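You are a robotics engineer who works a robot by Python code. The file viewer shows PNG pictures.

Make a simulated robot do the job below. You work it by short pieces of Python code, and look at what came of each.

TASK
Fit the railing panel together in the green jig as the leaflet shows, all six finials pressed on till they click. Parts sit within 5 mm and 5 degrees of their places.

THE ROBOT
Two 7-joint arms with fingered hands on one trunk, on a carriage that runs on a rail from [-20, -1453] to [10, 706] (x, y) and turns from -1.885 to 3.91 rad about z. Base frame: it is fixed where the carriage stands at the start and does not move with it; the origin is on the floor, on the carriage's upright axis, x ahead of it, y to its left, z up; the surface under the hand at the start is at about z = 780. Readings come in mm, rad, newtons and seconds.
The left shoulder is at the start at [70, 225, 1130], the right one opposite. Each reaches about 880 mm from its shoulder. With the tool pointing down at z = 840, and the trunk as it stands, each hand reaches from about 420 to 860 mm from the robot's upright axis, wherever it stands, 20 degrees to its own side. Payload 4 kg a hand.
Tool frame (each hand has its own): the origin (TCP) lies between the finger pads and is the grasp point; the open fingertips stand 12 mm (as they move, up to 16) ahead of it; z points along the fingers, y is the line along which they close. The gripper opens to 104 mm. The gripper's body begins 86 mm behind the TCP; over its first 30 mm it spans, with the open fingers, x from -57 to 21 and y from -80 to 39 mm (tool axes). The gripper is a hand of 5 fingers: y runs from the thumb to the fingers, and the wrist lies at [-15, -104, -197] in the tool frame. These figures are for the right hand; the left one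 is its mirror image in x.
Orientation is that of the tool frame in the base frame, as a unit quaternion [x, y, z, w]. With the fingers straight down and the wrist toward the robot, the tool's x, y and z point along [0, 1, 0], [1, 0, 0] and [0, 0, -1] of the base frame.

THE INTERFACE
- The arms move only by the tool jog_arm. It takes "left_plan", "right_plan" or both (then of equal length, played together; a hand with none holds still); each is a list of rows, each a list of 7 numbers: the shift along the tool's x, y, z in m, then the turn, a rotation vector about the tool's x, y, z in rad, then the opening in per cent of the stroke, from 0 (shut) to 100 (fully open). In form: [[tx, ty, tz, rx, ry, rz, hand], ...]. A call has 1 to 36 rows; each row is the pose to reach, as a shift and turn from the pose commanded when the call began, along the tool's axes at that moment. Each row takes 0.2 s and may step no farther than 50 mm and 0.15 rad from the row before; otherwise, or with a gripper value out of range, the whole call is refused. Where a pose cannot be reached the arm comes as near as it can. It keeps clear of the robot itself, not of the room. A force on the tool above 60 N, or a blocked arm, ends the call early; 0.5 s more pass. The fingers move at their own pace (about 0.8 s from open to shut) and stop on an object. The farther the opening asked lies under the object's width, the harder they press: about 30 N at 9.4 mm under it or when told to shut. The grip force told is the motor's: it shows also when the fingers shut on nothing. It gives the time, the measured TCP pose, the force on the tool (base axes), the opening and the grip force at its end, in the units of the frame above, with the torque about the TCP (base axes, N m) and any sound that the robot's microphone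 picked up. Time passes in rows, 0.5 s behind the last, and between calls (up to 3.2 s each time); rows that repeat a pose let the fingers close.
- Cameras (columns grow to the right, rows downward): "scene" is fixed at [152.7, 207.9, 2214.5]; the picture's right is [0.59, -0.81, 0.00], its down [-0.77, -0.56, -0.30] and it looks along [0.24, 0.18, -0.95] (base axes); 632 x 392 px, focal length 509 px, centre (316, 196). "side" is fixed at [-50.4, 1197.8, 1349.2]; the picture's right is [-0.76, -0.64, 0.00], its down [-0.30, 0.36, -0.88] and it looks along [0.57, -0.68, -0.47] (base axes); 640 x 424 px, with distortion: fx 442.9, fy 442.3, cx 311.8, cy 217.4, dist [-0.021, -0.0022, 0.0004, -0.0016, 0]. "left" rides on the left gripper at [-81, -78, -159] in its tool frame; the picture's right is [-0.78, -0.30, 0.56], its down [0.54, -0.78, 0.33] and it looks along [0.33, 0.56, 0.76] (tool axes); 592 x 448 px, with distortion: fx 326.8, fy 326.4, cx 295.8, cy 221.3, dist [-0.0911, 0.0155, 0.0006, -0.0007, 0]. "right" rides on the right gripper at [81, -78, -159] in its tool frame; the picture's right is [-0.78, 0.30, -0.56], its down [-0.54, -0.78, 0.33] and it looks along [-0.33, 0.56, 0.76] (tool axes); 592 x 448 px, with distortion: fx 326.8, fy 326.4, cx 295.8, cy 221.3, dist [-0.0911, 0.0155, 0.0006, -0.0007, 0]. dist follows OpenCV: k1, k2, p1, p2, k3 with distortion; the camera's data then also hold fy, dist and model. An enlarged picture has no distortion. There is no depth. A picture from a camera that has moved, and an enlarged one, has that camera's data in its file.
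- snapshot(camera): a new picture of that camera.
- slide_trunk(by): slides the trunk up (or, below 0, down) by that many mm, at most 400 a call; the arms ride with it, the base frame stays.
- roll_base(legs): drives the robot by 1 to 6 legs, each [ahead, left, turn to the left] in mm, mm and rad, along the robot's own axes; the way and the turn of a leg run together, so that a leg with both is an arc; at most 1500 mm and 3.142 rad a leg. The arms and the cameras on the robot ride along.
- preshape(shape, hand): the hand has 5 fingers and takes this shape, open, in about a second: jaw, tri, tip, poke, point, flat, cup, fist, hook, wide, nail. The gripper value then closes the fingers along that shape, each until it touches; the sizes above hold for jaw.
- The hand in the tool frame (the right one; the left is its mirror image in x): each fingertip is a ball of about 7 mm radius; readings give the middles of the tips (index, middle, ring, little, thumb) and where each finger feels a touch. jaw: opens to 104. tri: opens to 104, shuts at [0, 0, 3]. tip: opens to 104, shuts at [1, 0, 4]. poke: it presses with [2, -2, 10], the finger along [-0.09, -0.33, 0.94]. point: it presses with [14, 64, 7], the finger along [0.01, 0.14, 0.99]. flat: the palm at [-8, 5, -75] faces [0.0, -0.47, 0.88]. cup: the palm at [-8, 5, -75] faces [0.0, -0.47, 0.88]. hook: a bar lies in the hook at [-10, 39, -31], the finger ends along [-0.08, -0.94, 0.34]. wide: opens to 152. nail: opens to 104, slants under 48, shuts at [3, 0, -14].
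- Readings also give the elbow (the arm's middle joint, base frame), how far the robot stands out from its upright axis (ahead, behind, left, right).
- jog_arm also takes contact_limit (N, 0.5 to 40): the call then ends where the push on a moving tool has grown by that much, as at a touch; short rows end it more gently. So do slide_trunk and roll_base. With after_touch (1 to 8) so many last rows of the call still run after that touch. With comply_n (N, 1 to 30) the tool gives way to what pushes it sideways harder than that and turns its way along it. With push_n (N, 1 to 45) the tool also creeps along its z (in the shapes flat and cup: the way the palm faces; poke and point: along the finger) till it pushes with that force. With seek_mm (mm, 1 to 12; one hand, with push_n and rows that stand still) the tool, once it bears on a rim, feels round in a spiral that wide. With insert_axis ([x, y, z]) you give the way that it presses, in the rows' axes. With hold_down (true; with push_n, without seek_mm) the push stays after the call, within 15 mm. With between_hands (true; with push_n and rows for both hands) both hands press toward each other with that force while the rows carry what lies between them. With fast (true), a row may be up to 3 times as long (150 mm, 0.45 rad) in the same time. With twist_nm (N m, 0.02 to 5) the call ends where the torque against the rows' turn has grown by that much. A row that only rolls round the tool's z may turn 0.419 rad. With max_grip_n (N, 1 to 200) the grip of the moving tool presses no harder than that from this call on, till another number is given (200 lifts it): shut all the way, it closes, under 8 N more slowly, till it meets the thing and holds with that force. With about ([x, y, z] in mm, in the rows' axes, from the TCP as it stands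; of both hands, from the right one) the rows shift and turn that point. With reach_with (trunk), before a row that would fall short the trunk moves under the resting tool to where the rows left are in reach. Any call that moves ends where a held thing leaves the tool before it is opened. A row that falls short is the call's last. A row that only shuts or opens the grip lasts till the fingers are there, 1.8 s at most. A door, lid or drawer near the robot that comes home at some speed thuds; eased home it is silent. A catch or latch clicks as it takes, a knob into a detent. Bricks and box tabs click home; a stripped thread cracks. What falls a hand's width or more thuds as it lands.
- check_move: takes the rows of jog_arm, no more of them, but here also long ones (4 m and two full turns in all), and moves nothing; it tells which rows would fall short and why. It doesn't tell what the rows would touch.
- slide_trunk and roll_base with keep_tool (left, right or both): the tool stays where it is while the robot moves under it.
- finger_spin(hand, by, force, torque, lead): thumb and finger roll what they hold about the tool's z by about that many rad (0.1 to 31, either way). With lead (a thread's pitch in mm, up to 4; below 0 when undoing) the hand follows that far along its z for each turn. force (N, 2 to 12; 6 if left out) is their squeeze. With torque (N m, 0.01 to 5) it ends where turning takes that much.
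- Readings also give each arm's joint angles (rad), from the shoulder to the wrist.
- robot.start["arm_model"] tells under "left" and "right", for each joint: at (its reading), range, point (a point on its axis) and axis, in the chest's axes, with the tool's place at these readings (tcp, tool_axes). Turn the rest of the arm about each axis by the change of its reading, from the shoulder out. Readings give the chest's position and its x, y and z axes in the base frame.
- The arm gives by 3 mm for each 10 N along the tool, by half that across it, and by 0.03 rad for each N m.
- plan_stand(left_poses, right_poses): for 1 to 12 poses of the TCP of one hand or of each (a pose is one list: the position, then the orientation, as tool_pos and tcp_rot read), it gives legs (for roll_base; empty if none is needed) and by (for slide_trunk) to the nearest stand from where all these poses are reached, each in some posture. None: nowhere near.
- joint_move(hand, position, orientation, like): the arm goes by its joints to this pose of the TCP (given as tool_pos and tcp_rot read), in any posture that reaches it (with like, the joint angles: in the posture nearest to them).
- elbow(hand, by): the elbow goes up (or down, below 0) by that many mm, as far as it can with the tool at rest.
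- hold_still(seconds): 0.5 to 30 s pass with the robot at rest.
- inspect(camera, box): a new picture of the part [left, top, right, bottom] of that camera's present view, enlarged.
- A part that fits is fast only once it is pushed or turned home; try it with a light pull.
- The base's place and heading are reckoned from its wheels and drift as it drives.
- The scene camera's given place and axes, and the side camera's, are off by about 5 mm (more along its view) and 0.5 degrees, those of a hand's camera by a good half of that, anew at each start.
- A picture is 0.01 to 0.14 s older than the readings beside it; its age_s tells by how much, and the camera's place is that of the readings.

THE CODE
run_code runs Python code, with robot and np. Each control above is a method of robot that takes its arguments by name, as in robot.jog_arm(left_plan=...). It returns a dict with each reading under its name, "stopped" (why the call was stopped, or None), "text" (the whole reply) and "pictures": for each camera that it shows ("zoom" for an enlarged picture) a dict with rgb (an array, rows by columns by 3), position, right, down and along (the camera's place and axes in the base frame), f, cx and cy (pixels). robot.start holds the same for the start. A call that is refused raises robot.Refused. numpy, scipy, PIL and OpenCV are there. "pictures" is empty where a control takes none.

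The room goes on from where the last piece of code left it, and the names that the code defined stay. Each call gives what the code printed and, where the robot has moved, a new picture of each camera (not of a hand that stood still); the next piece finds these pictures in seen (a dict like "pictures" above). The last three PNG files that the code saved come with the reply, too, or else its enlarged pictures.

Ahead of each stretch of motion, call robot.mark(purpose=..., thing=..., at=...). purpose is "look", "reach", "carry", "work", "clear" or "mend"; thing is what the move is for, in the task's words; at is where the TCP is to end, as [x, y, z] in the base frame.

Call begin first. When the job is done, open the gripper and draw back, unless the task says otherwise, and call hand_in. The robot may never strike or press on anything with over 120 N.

Request:
begin()

```text
The code runs in /workdir/runs/start0.
time_s: 0.0
left_tool_pos: [384.2, 481.8, 1103.4]
left_tcp_rot: [0.707, 0.708, 0.0, 0.001]
left_contact_force: [-0.1, 1.1, 0.3]
left_wrist_torque: [-0.03, -0.01, 0.04]
left_grip_width: 103.8
left_grasp_force: 0.0
left_shape: jaw
left_fingertips: [[-6.2, 57.5, 3.6], [10.7, 59.0, 3.8], [28.0, 59.7, -0.6], [43.2, 56.5, -19.0], [0.2, -58.3, 1.4]]
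left_joint angles: [-0.152, 1.328, 0.956, 2.028, 1.482, -1.773, 0.262]
left_elbow: [71.1, 559.9, 1064.8]
right_tool_pos: [519.1, 33.4, 1155.9]
right_tcp_rot: [0.708, 0.707, -0.001, 0.0]
right_contact_force: [0.8, -0.2, 0.0]
right_wrist_torque: [-0.02, 0.0, 0.03]
right_grip_width: 103.8
right_grasp_force: 0.0
right_shape: jaw
right_fingertips: [[5.8, 58.4, 2.7], [-10.7, 58.9, 4.1], [-27.7, 59.4, 0.6], [-43.0, 56.8, -19.0], [0.1, -59.7, 2.1]]
right_joint angles: [1.976, 0.243, -1.368, 1.653, -1.794, 1.73, -1.772]
right_elbow: [376.8, -288.3, 1267.7]
trunk travel left (down, up): [-625.0, 315.0]
robot x, y, heading: [0.0, -2.0, 0.002]
stands out: [595.0, 228.0, 928.0, 1675.0]
chest position: [0.6, 0.4, 1130.0]
chest axes: [[1.0, 0.0, 0.0], [0.0, 1.0, 0.0], [0.0, 0.0, 1.0]]
at 0 s; pictures: scene, right, left, side
```

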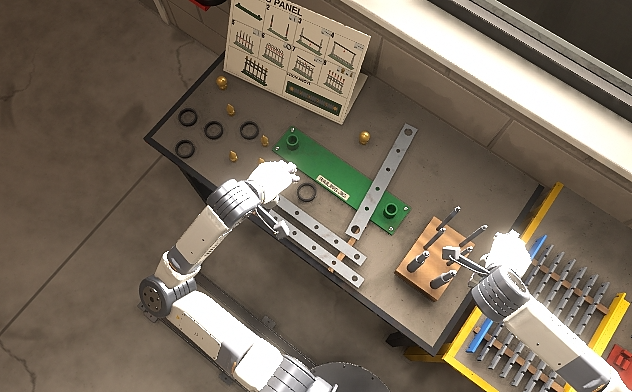

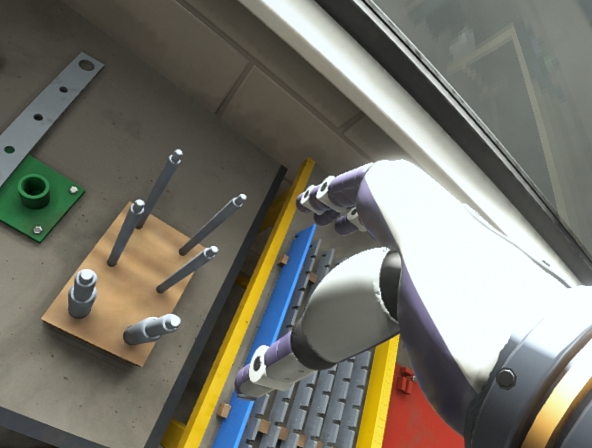

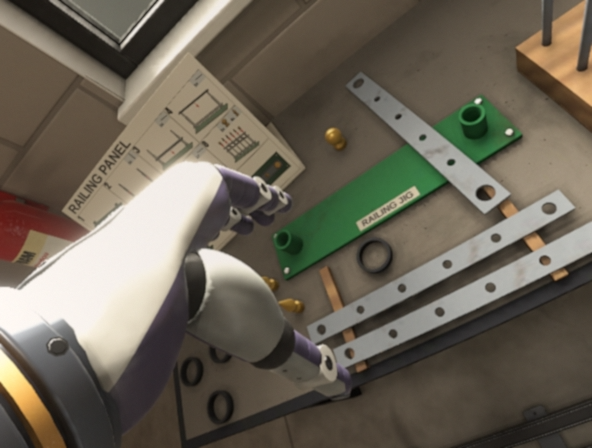

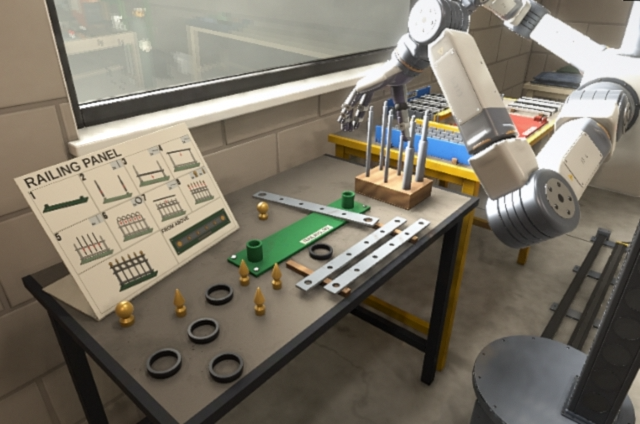

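```python
from PIL import Image
import cv2
def save(im,name): Image.fromarray(im).save(name)
r=robot.inspect(camera="side",box=[10,115,245,320]); z=r['pictures']['zoom']; print(z['rgb'].shape, {k:v for k,v in z.items() if k!='rgb'}); save(z['rgb'],'a.png')
r=robot.inspect(camera="scene",box=[220,0,375,125]); z=r['pictures']['zoom']; save(z['rgb'],'b.png')
print(robot.start.keys())
print(robot.start['arm_model'])
```

```text
(422, 640, 3) {'position': array([ -50.4, 1197.8, 1349.2]), 'right': array([-0.7643, -0.6449,  0.    ]), 'down': array([-0.3009,  0.3566, -0.8845]), 'along': array([ 0.5704, -0.676 , -0.4666]), 'f': 902.8, 'cx': 686.5, 'cy': 211.2, 'age_s': 0.051}
dict_keys(['stopped', 'text', 'time_s', 'left_tool_pos', 'left_tcp_rot', 'left_contact_force', 'left_wrist_torque', 'left_grip_width', 'left_grasp_force', 'left_shape', 'left_fingertips', 'left_joint angles', 'left_elbow', 'right_tool_pos', 'right_tcp_rot', 'right_contact_force', 'right_wrist_torque', 'right_grip_width', 'right_grasp_force', 'right_shape', 'right_fingertips', 'right_joint angles', 'right_elbow', 'trunk travel left (down, up)', 'robot x, y, heading', 'stands out', 'chest position', 'chest axes', 'pictures', 'arm_model'])
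{'left': {'at': [-0.15097, 1.32889, 0.95609, 2.02895, 1.48196, -1.77325, 0.26162], 'range': [[-1.15192, 2.96706], [-0.40143, 2.56563], [-2.56563, 2.56563], [0.03491, 2.51327], [-2.86234, 2.86234], [-2.00713, 2.00713], [-3.00197, 3.00197]], 'point': [[70.0, 155.0, 0.0], [70.0, 225.0, 0.0], [66.3, 324.0, -24.2], [71.5, 559.0, -66.6], [141.9, 552.2, 10.1], [280.0, 496.9, 169.0], [313.1, 496.9, 125.1]], 'axis': [[0.0, -1.0, 0.0], [0.9886, 0.0, -0.1504], [0.036, -0.9709, 0.2369], [0.7234, -0.1382, -0.6765], [-0.6344, 0.2538, -0.7302], [-0.2073, -0.9658, -0.1555], [-0.6019, 0.0006, 0.7986]], 'slides': [False, False, False, False, False, False, False], 'tcp': [384.4, 481.8, -28.2], 'tool_axes': [[0.0009, 1.0, -0.0001], [1.0, -0.0009, 0.0001], [0.0001, -0.0001, -1.0]]}, 'right': {'at': [1.97589, 0.2426, -1.36816, 1.65283, -1.79402, 1.72997, -1.77186], 'range': [[-1.15192, 2.96706], [-0.40143, 2.56563], [-2.56563, 2.56563], [0.03491, 2.51327], [-2.86234, 2.86234], [-2.00713, 2.00713], [-3.00197, 3.00197]], 'point': [[70.0, -155.0, 0.0], [70.0, -225.0, 0.0], [161.0, -249.5, 39.0], [376.0, -287.6, 135.6], [400.5, -191.8, 168.9], [414.3, 18.7, 222.3], [447.4, 18.7, 178.3]], 'axis': [[0.0, -1.0, 0.0], [0.3941, 0.0, -0.919], [0.8921, -0.2402, 0.3826], [-0.4305, -0.1954, 0.8812], [0.0632, 0.9673, 0.2454], [-0.7828, 0.2006, -0.5891], [0.6013, -0.0004, -0.7991]], 'slides': [False, False, False, False, False, False, False], 'tcp': [518.6, 33.6, 25.0], 'tool_axes': [[0.0011, 1.0, 0.0003], [1.0, -0.0011, -0.0007], [-0.0007, 0.0003, -1.0]]}}
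at 0 s; pictures: a.png, b.png
```

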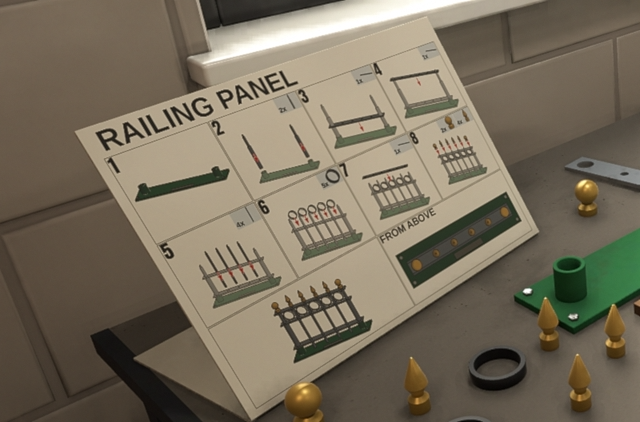

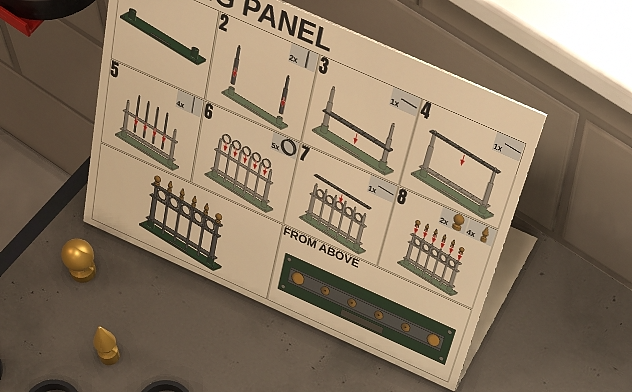

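```python
def zoom(cam,box,name=None):
    z=robot.inspect(camera=cam,box=box)['pictures']['zoom']
    if name: save(z['rgb'],name)
    return z
def up(im,k=2): return cv2.resize(im,None,fx=k,fy=k,interpolation=cv2.INTER_CUBIC)
z=zoom('scene',[270,5,370,70]); save(up(z['rgb']),'a.png')
z=zoom('scene',[230,15,330,80]); save(up(z['rgb']),'b.png')
z=zoom('scene',[262,45,362,110]); save(up(z['rgb']),'c.png')
```

```text
at 0 s; pictures: a.png, b.png, c.png
```

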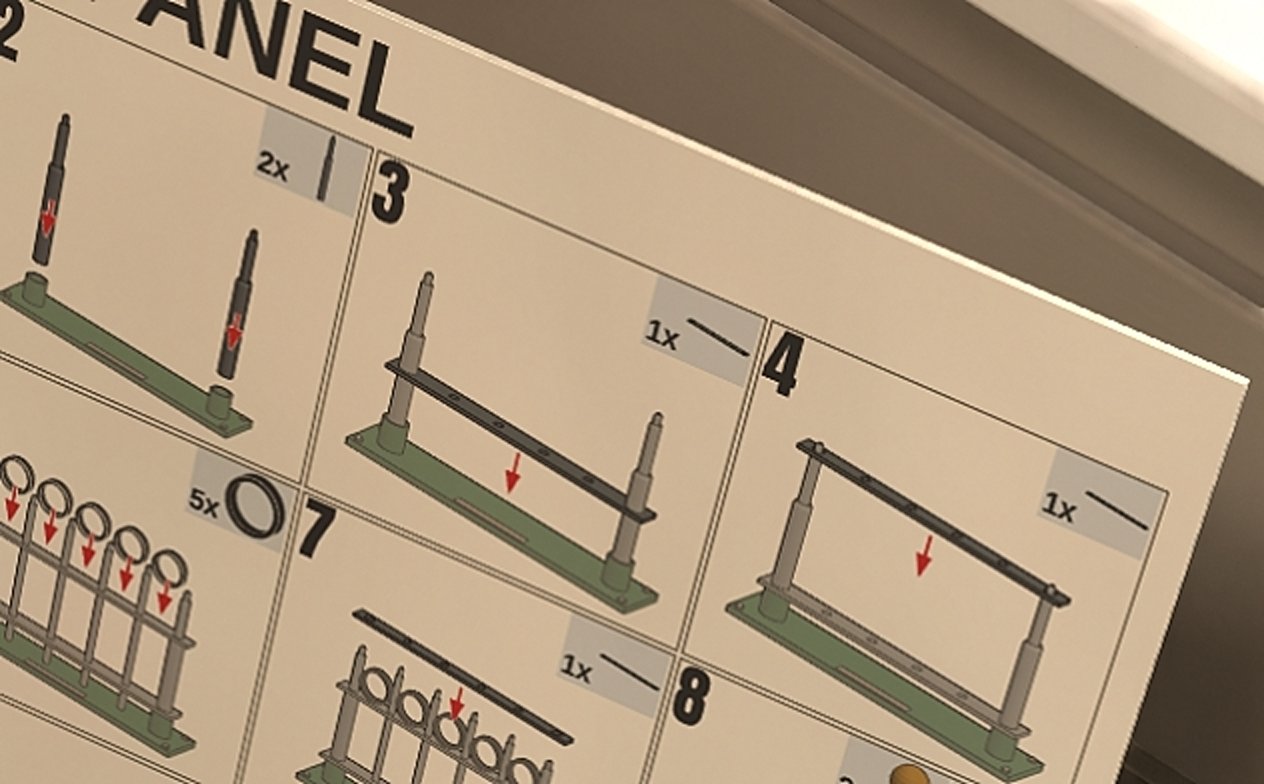

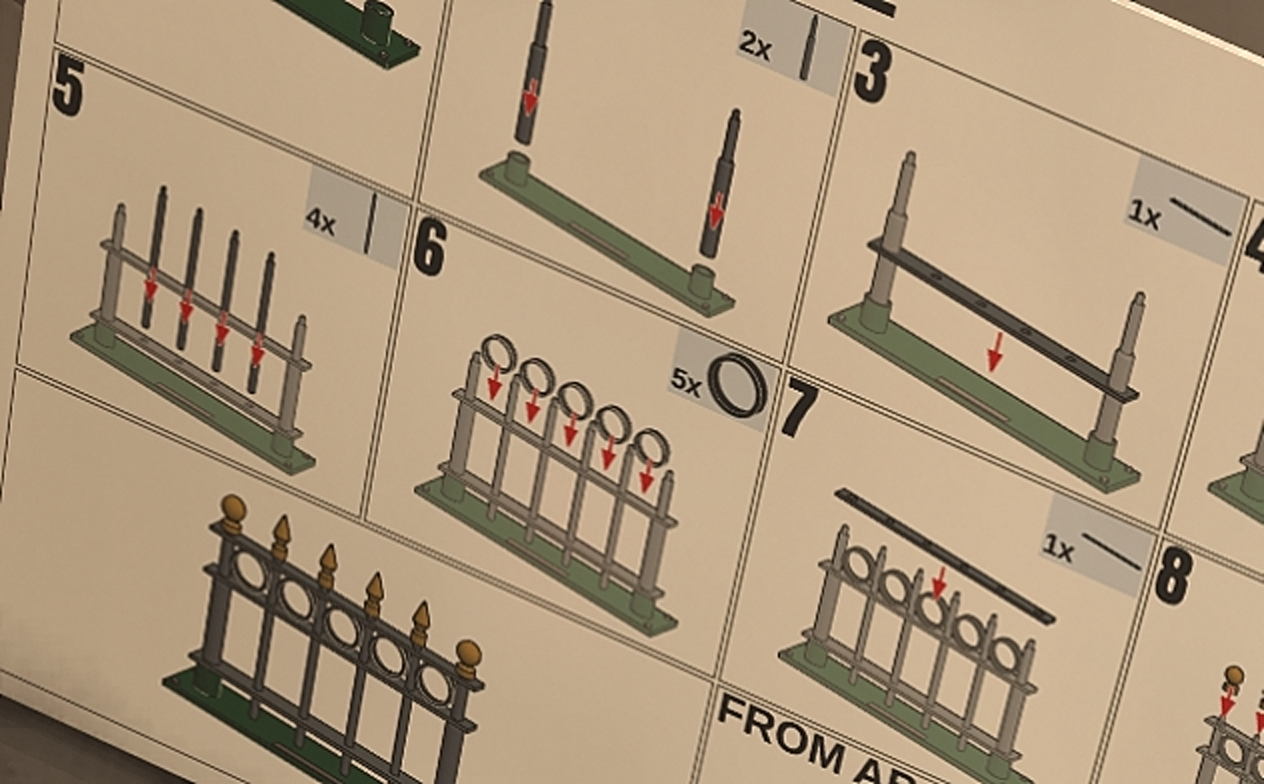

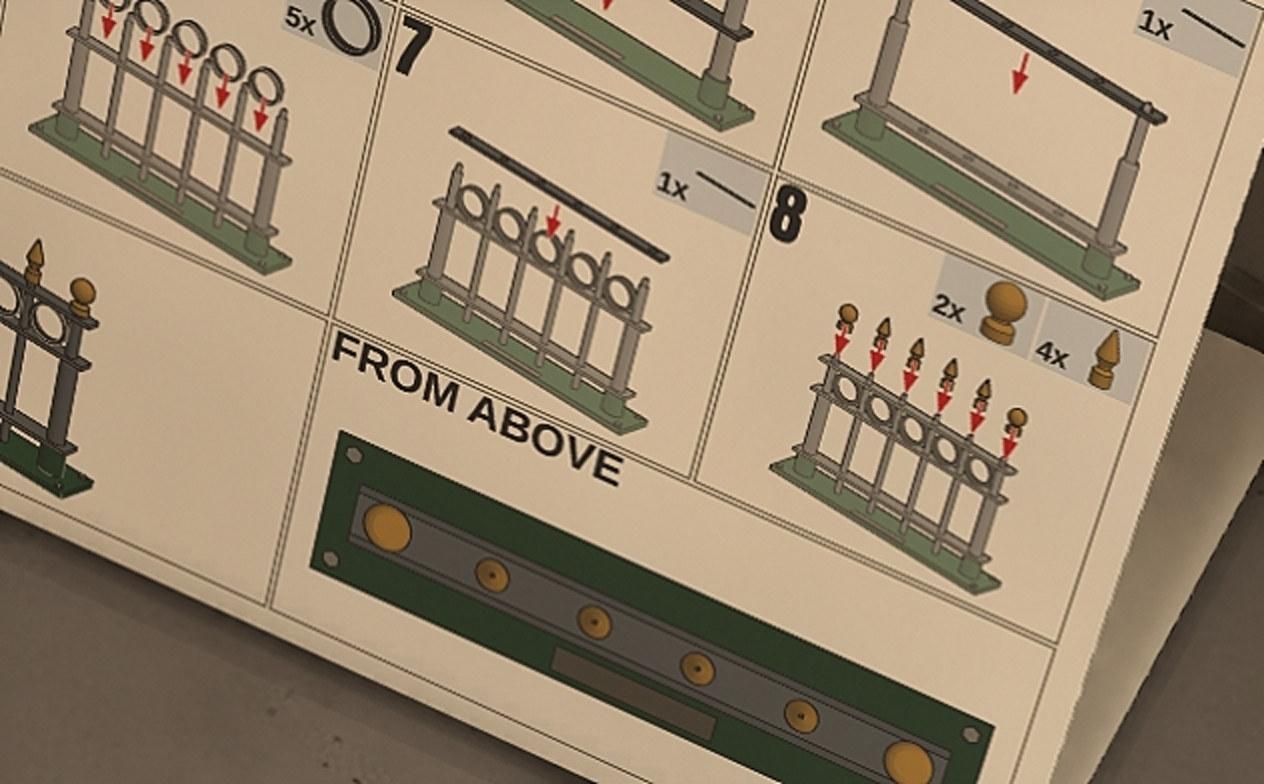

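```python
z=zoom('side',[80,135,190,207]); save(up(z['rgb']),'a.png')
z=zoom('side',[60,190,170,262]); save(up(z['rgb']),'b.png')
z=zoom('side',[80,230,190,302]); save(up(z['rgb']),'c.png')
```

```text
at 0 s; pictures: a.png, b.png, c.png
```

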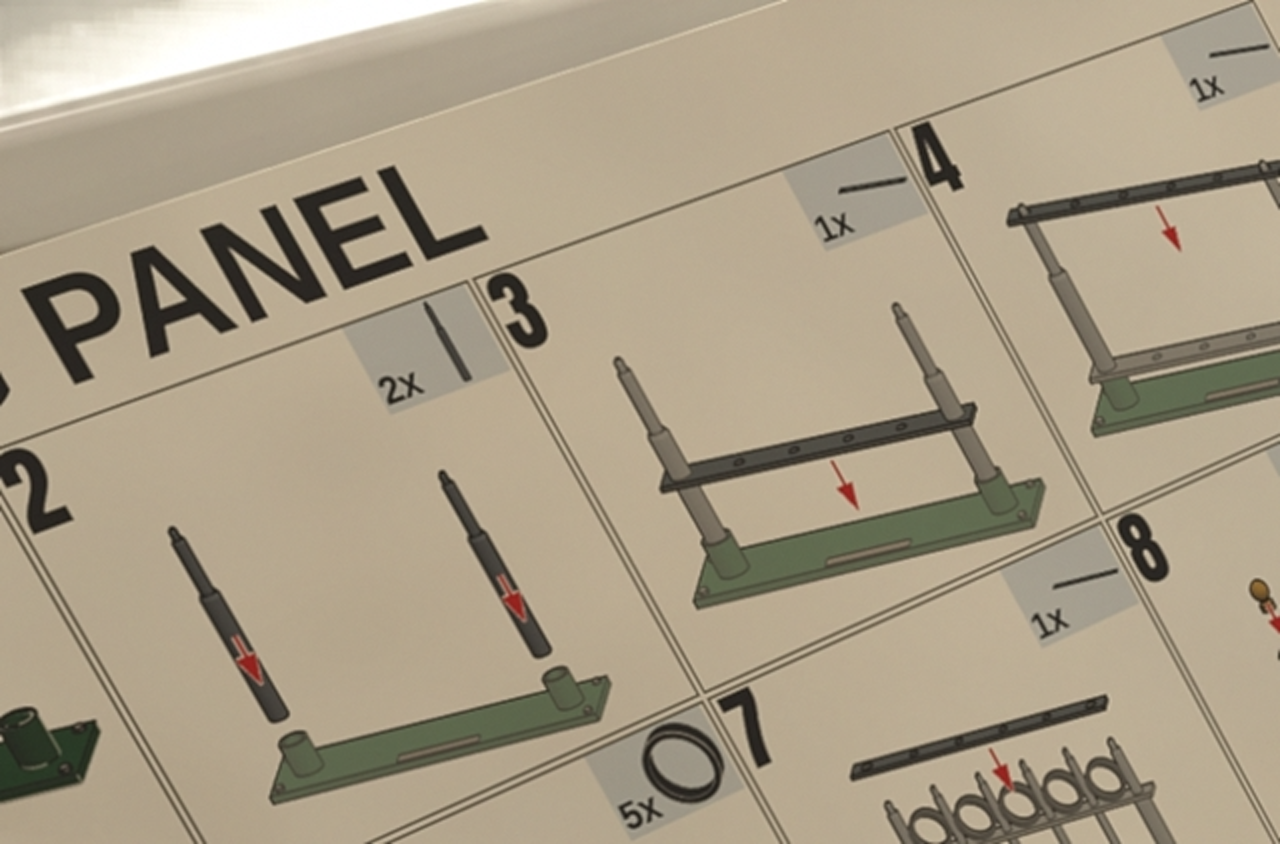

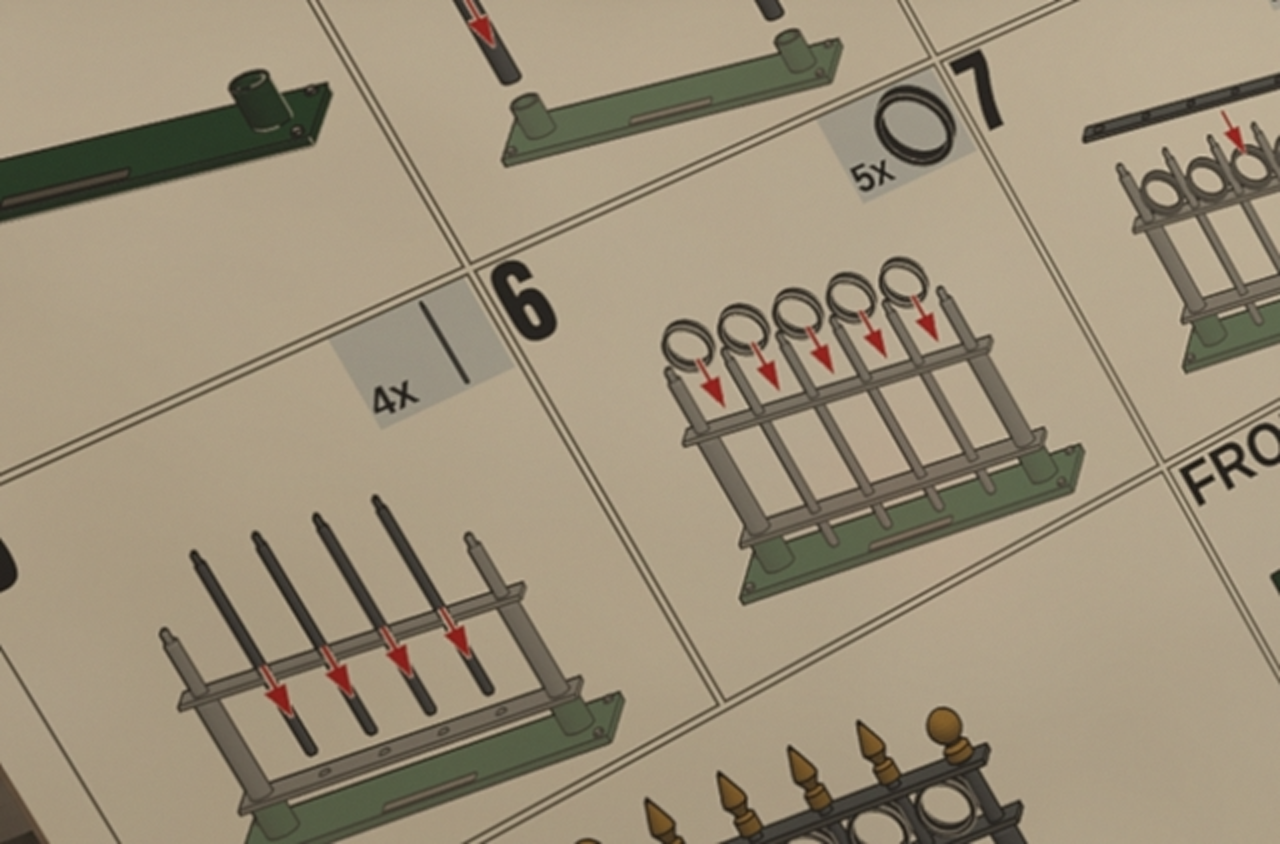

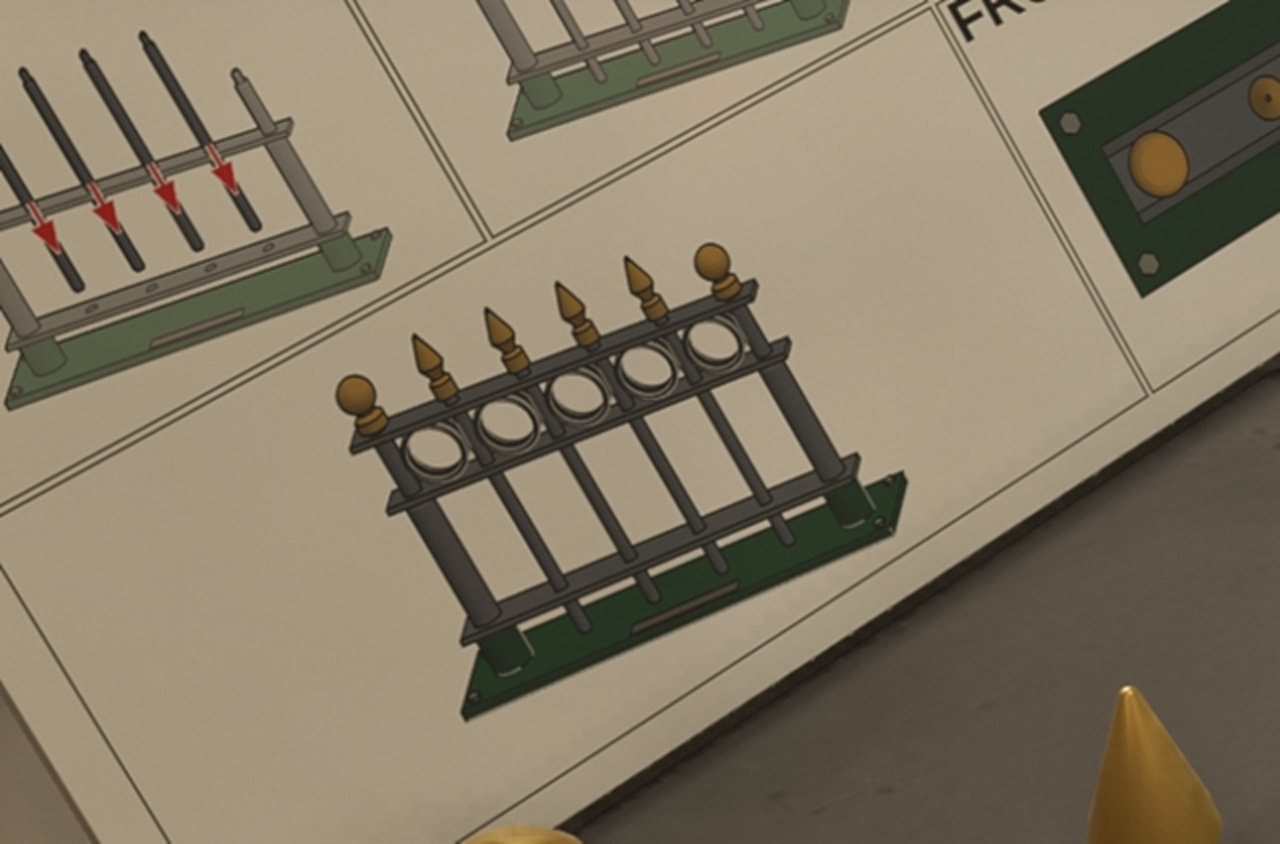

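```python
z=zoom('scene',[260,110,470,300]); save(up(z['rgb']),'a.png')
z=zoom('side',[220,170,440,310]); save(up(z['rgb']),'b.png')
z=zoom('side',[330,90,470,220]); save(up(z['rgb']),'c.png')
```

```text
at 0 s; pictures: a.png, b.png, c.png
```

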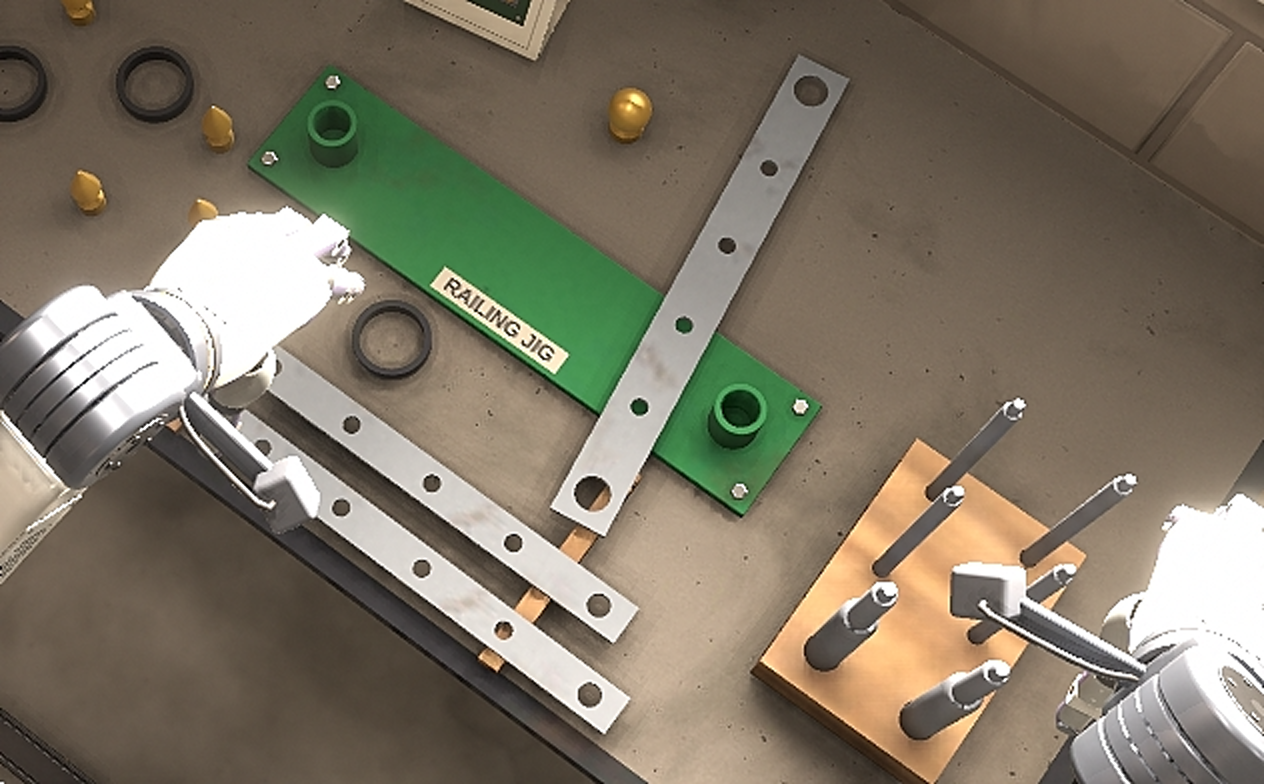

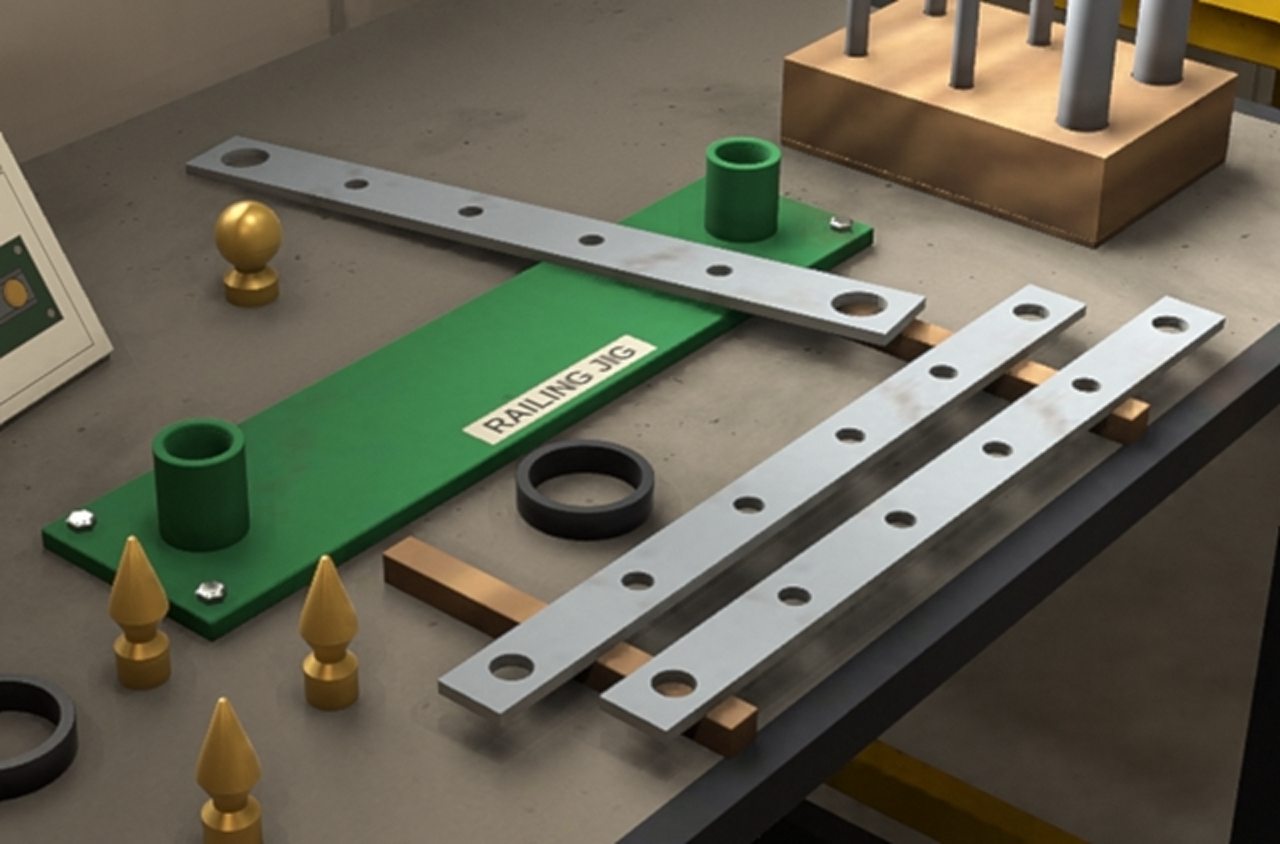

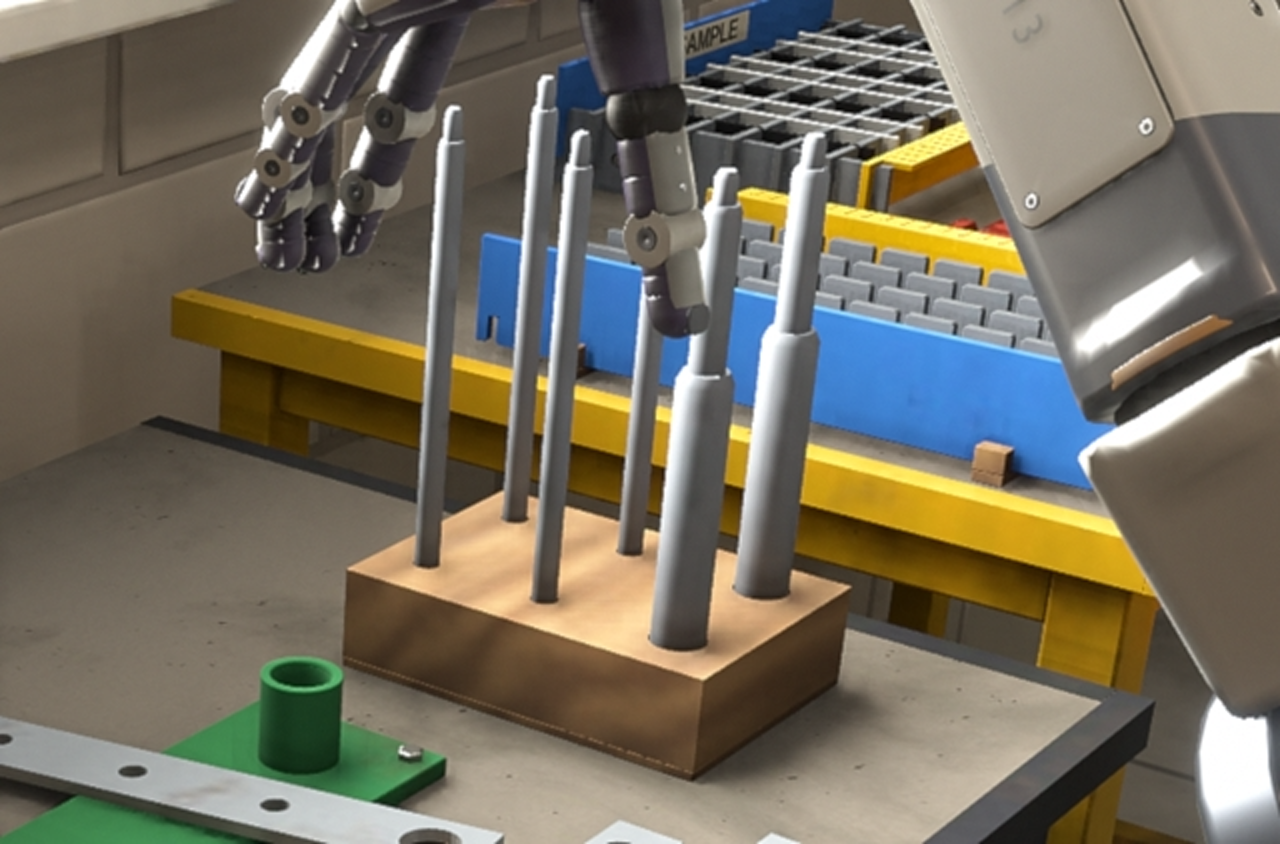

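```python
import pickle
from scipy.spatial.transform import Rotation as Rot
from scipy.optimize import least_squares
np.set_printoptions(precision=2,suppress=True,linewidth=160)
S=robot.start['pictures']
for k,p in S.items(): print(k,{a:b for a,b in p.items() if a!='rgb'})
def rawray(p,u,v):
    if 'dist' in p and p['dist'] is not None:
        K=np.array([[p['f'],0,p['cx']],[0,p.get('fy',p['f']),p['cy']],[0,0,1.]])
        x,y=cv2.undistortPoints(np.array([[[u,v]]],float),K,np.array(p['dist'],float))[0,0]
    else:
        x,y=(u-p['cx'])/p['f'],(v-p['cy'])/p['f']
    d=x*np.array(p['right'])+y*np.array(p['down'])+np.array(p['along'])
    return np.array(p['position'],float),d/np.linalg.norm(d)
def rawplane(p,u,v,z):
    o,d=rawray(p,u,v); return o+d*(z-o[2])/d[2]
def tri_rays(rays):
    A=np.zeros((3,3));b=np.zeros(3)
    for o,d in rays:
        M=np.eye(3)-np.outer(d,d);A+=M;b+=M@o
    P=np.linalg.solve(A,b)
    return P,[np.linalg.norm(np.cross(P-o,d)) for o,d in rays]
za=zoom('scene',[260,110,470,300]); zb=zoom('side',[220,170,440,310]); zc=zoom('side',[330,90,470,220])
def T(*a): return tri_rays([rawray(p,u/2,v/2) for p,u,v in a])
print('sockL',T((za,332,122),(zb,198,440)))
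print('sockR',T((za,741,406),(zb,743,153)))
print('railB far',T((za,811,90),(zb,245,157)))
print('railB near',T((za,592,493),(zb,859,303)))
print('railM R',T((za,598,605),(zb,1031,311)))
print('railT R',T((za,590,694),(zb,1169,323)))
print('bolt',T((za,332,81),(zb,81,517)),T((za,269,157),(zb,211,589)),T((za,739,490),(zb,840,221)))
print('post1',T((za,886,592),(zc,726,171)))
print('post2',T((za,998,670),(zc,815,136)))
print('bar1',T((za,1018,405),(zc,453,109)))
print('bar2',T((za,955,492),(zc,581,133)))
print('bar3',T((za,1129,482),(zc,546,78)))
print('block corner',T((za,760,661),(zc,704,680)),T((za,918,439),(zc,347,570)))
for n,(u,v) in dict(r1=(187,117),r2=(213,130),r3=(249,130),r4=(184,149),r5=(306,192),b1=(222,83),b2=(364,138),s1=(231,112),s2=(233,158),s3=(265,143)).items(): print(n,rawplane(S['scene'],u,v,790))
```

```text
scene {'position': array([ 152.7,  207.9, 2214.5]), 'right': array([ 0.59, -0.81,  0.  ]), 'down': array([-0.77, -0.56, -0.3 ]), 'along': array([ 0.24,  0.18, -0.95]), 'f': 508.7, 'cx': 316.0, 'cy': 196.0, 'age_s': 0.046}
right {'position': array([ 440.9,  113.3, 1315.1]), 'right': array([ 0.3 , -0.78,  0.56]), 'down': array([-0.78, -0.53, -0.33]), 'along': array([ 0.55, -0.34, -0.76]), 'f': 326.8, 'cx': 295.8, 'cy': 221.3, 'fy': 326.4, 'dist': array([-0.09,  0.02,  0.  , -0.  ,  0.  ]), 'model': 'radial', 'age_s': 0.04}
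left {'position': array([ 306. ,  402.4, 1260.5]), 'right': array([-0.3 , -0.78, -0.56]), 'down': array([-0.78,  0.54, -0.33]), 'along': array([ 0.56,  0.33, -0.76]), 'f': 326.8, 'cx': 295.8, 'cy': 221.3, 'fy': 326.4, 'dist': array([-0.09,  0.02,  0.  , -0.  ,  0.  ]), 'model': 'radial', 'age_s': 0.028}
side {'position': array([ -50.4, 1197.8, 1349.2]), 'right': array([-0.76, -0.64,  0.  ]), 'down': array([-0.3 ,  0.36, -0.88]), 'along': array([ 0.57, -0.68, -0.47]), 'f': 442.9, 'cx': 311.8, 'cy': 217.4, 'fy': 442.3, 'dist': array([-0.02, -0.  ,  0.  , -0.  ,  0.  ]), 'model': 'radial', 'age_s': 0.051}
sockL (array([604.11, 626.42, 830.97]), [np.float64(1.3909597396290183), np.float64(1.3909597396286062)])
sockR (array([600.53, 272.4 , 830.55]), [np.float64(2.1961065026770665), np.float64(2.1961065026769204)])
railB far (array([848.17, 367.93, 788.46]), [np.float64(2.2364100507140314), np.float64(2.2364100507142393)])
railB near (array([497.25, 322.33, 804.03]), [np.float64(1.1075718041692952), np.float64(1.1075718041692286)])
railM R (array([436.27, 274.49, 801.33]), [np.float64(0.94612053101458), np.float64(0.9461205310146378)])
railT R (array([383.55, 244.27, 801.09]), [np.float64(0.9442989164500426), np.float64(0.9442989164500112)])
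bolt (array([642.12, 657.15, 794.81]), [np.float64(1.5452071026345051), np.float64(1.5452071026345537)]) (array([566.68, 657.97, 794.11]), [np.float64(1.3905826011627125), np.float64(1.3905826011624483)]) (array([561.65, 241.86, 794.49]), [np.float64(1.311246542991112), np.float64(1.311246542991304)])
post1 (array([ 491.71,  136.42, 1041.14]), [np.float64(0.2186304155047377), np.float64(0.2186304155046533)])
post2 (array([ 490.72,   61.86, 1041.46]), [np.float64(0.4520301134666764), np.float64(0.45203011346673233)])
bar1 (array([ 627.81,  133.76, 1044.97]), [np.float64(0.7294770612215457), np.float64(0.7294770612214244)])
bar2 (array([ 561.99,  135.77, 1045.47]), [np.float64(0.6154917248810968), np.float64(0.6154917248812158)])
bar3 (array([ 626.52,   58.6 , 1045.08]), [np.float64(0.2756632662491999), np.float64(0.27566326624934895)])
block corner (array([462.78, 165.32, 830.88]), [np.float64(1.1756187336462622), np.float64(1.1756187336461648)]) (array([653.25, 162.22, 830.09]), [np.float64(1.6117445566857698), np.float64(1.6117445566857977)])
r1 [486.71 947.68 790.  ]
r2 [500.43 854.77 790.  ]
r3 [565.71 765.89 790.  ]
r4 [400.08 885.17 790.  ]
r5 [508.79 505.98 790.  ]
b1 [642.32 936.01 790.  ]
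b2 [752.28 466.77 790.  ]
s1 [580.44 848.93 790.  ]
s2 [465.11 747.18 790.  ]
s3 [560.68 699.76 790.  ]
at 0 s; pictures: 013_zoom.png, 014_zoom.png, 015_zoom.png
```

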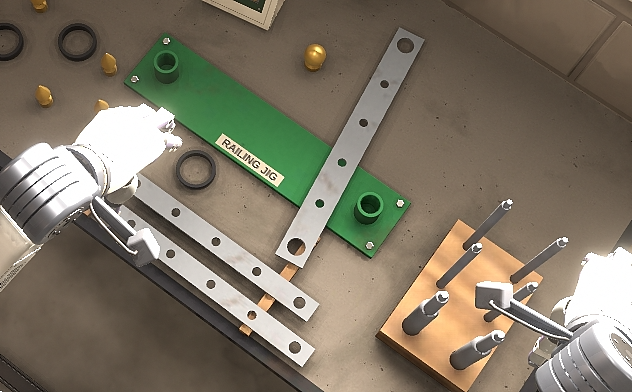

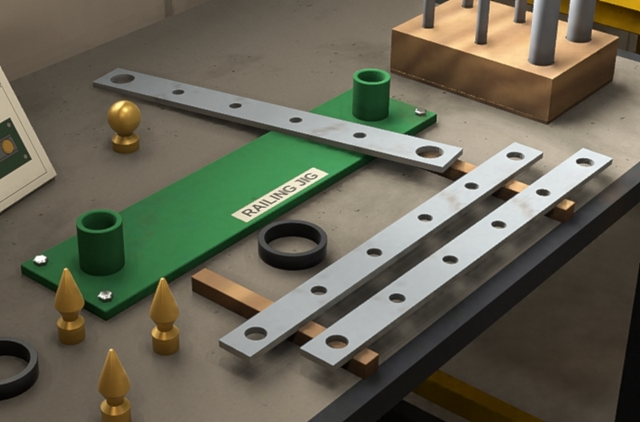

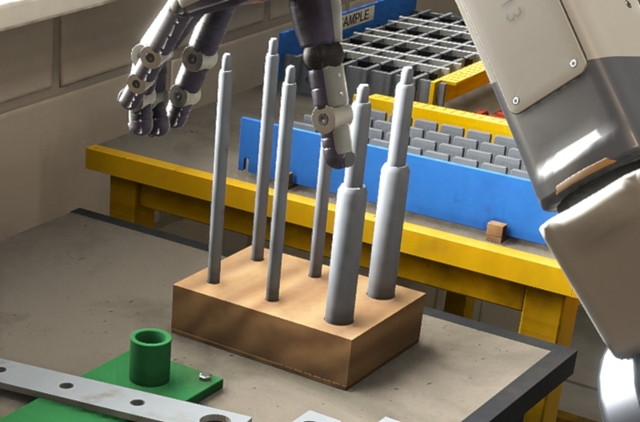

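```python
np.set_printoptions(precision=3,suppress=True,linewidth=160)
zl1=zoom('left',[320,50,592,256]); save(up(zl1['rgb']),'a.png')
zl2=zoom('left',[250,190,590,400]); save(up(zl2['rgb']),'b.png')
zr1=zoom('right',[0,130,290,360]); save(up(zr1['rgb']),'c.png')
for z in (zl1,zl2,zr1,S['left'],S['right']): print({k:v for k,v in z.items() if k!='rgb'})
```

```text
{'position': array([ 306. ,  402.4, 1260.5]), 'right': array([-0.296, -0.776, -0.556]), 'down': array([-0.776,  0.535, -0.333]), 'along': array([ 0.556,  0.333, -0.761]), 'f': 636.3, 'cx': -47.2, 'cy': 373.8, 'age_s': 0.028}
{'position': array([ 306. ,  402.4, 1260.5]), 'right': array([-0.296, -0.776, -0.556]), 'down': array([-0.776,  0.535, -0.333]), 'along': array([ 0.556,  0.333, -0.761]), 'f': 519.0, 'cx': 74.6, 'cy': 95.3, 'age_s': 0.028}
{'position': array([ 440.9,  113.3, 1315.1]), 'right': array([ 0.296, -0.776,  0.557]), 'down': array([-0.778, -0.534, -0.331]), 'along': array([ 0.554, -0.336, -0.762]), 'f': 587.0, 'cx': 591.0, 'cy': 178.2, 'age_s': 0.04}
{'position': array([ 306. ,  402.4, 1260.5]), 'right': array([-0.296, -0.776, -0.556]), 'down': array([-0.776,  0.535, -0.333]), 'along': array([ 0.556,  0.333, -0.761]), 'f': 326.8, 'cx': 295.8, 'cy': 221.3, 'fy': 326.4, 'dist': array([-0.091,  0.015,  0.001, -0.001,  0.   ]), 'model': 'radial', 'age_s': 0.028}
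{'position': array([ 440.9,  113.3, 1315.1]), 'right': array([ 0.296, -0.776,  0.557]), 'down': array([-0.778, -0.534, -0.331]), 'along': array([ 0.554, -0.336, -0.762]), 'f': 326.8, 'cx': 295.8, 'cy': 221.3, 'fy': 326.4, 'dist': array([-0.091,  0.015,  0.001, -0.001,  0.   ]), 'model': 'radial', 'age_s': 0.04}
at 0 s; pictures: a.png, b.png, c.png
```

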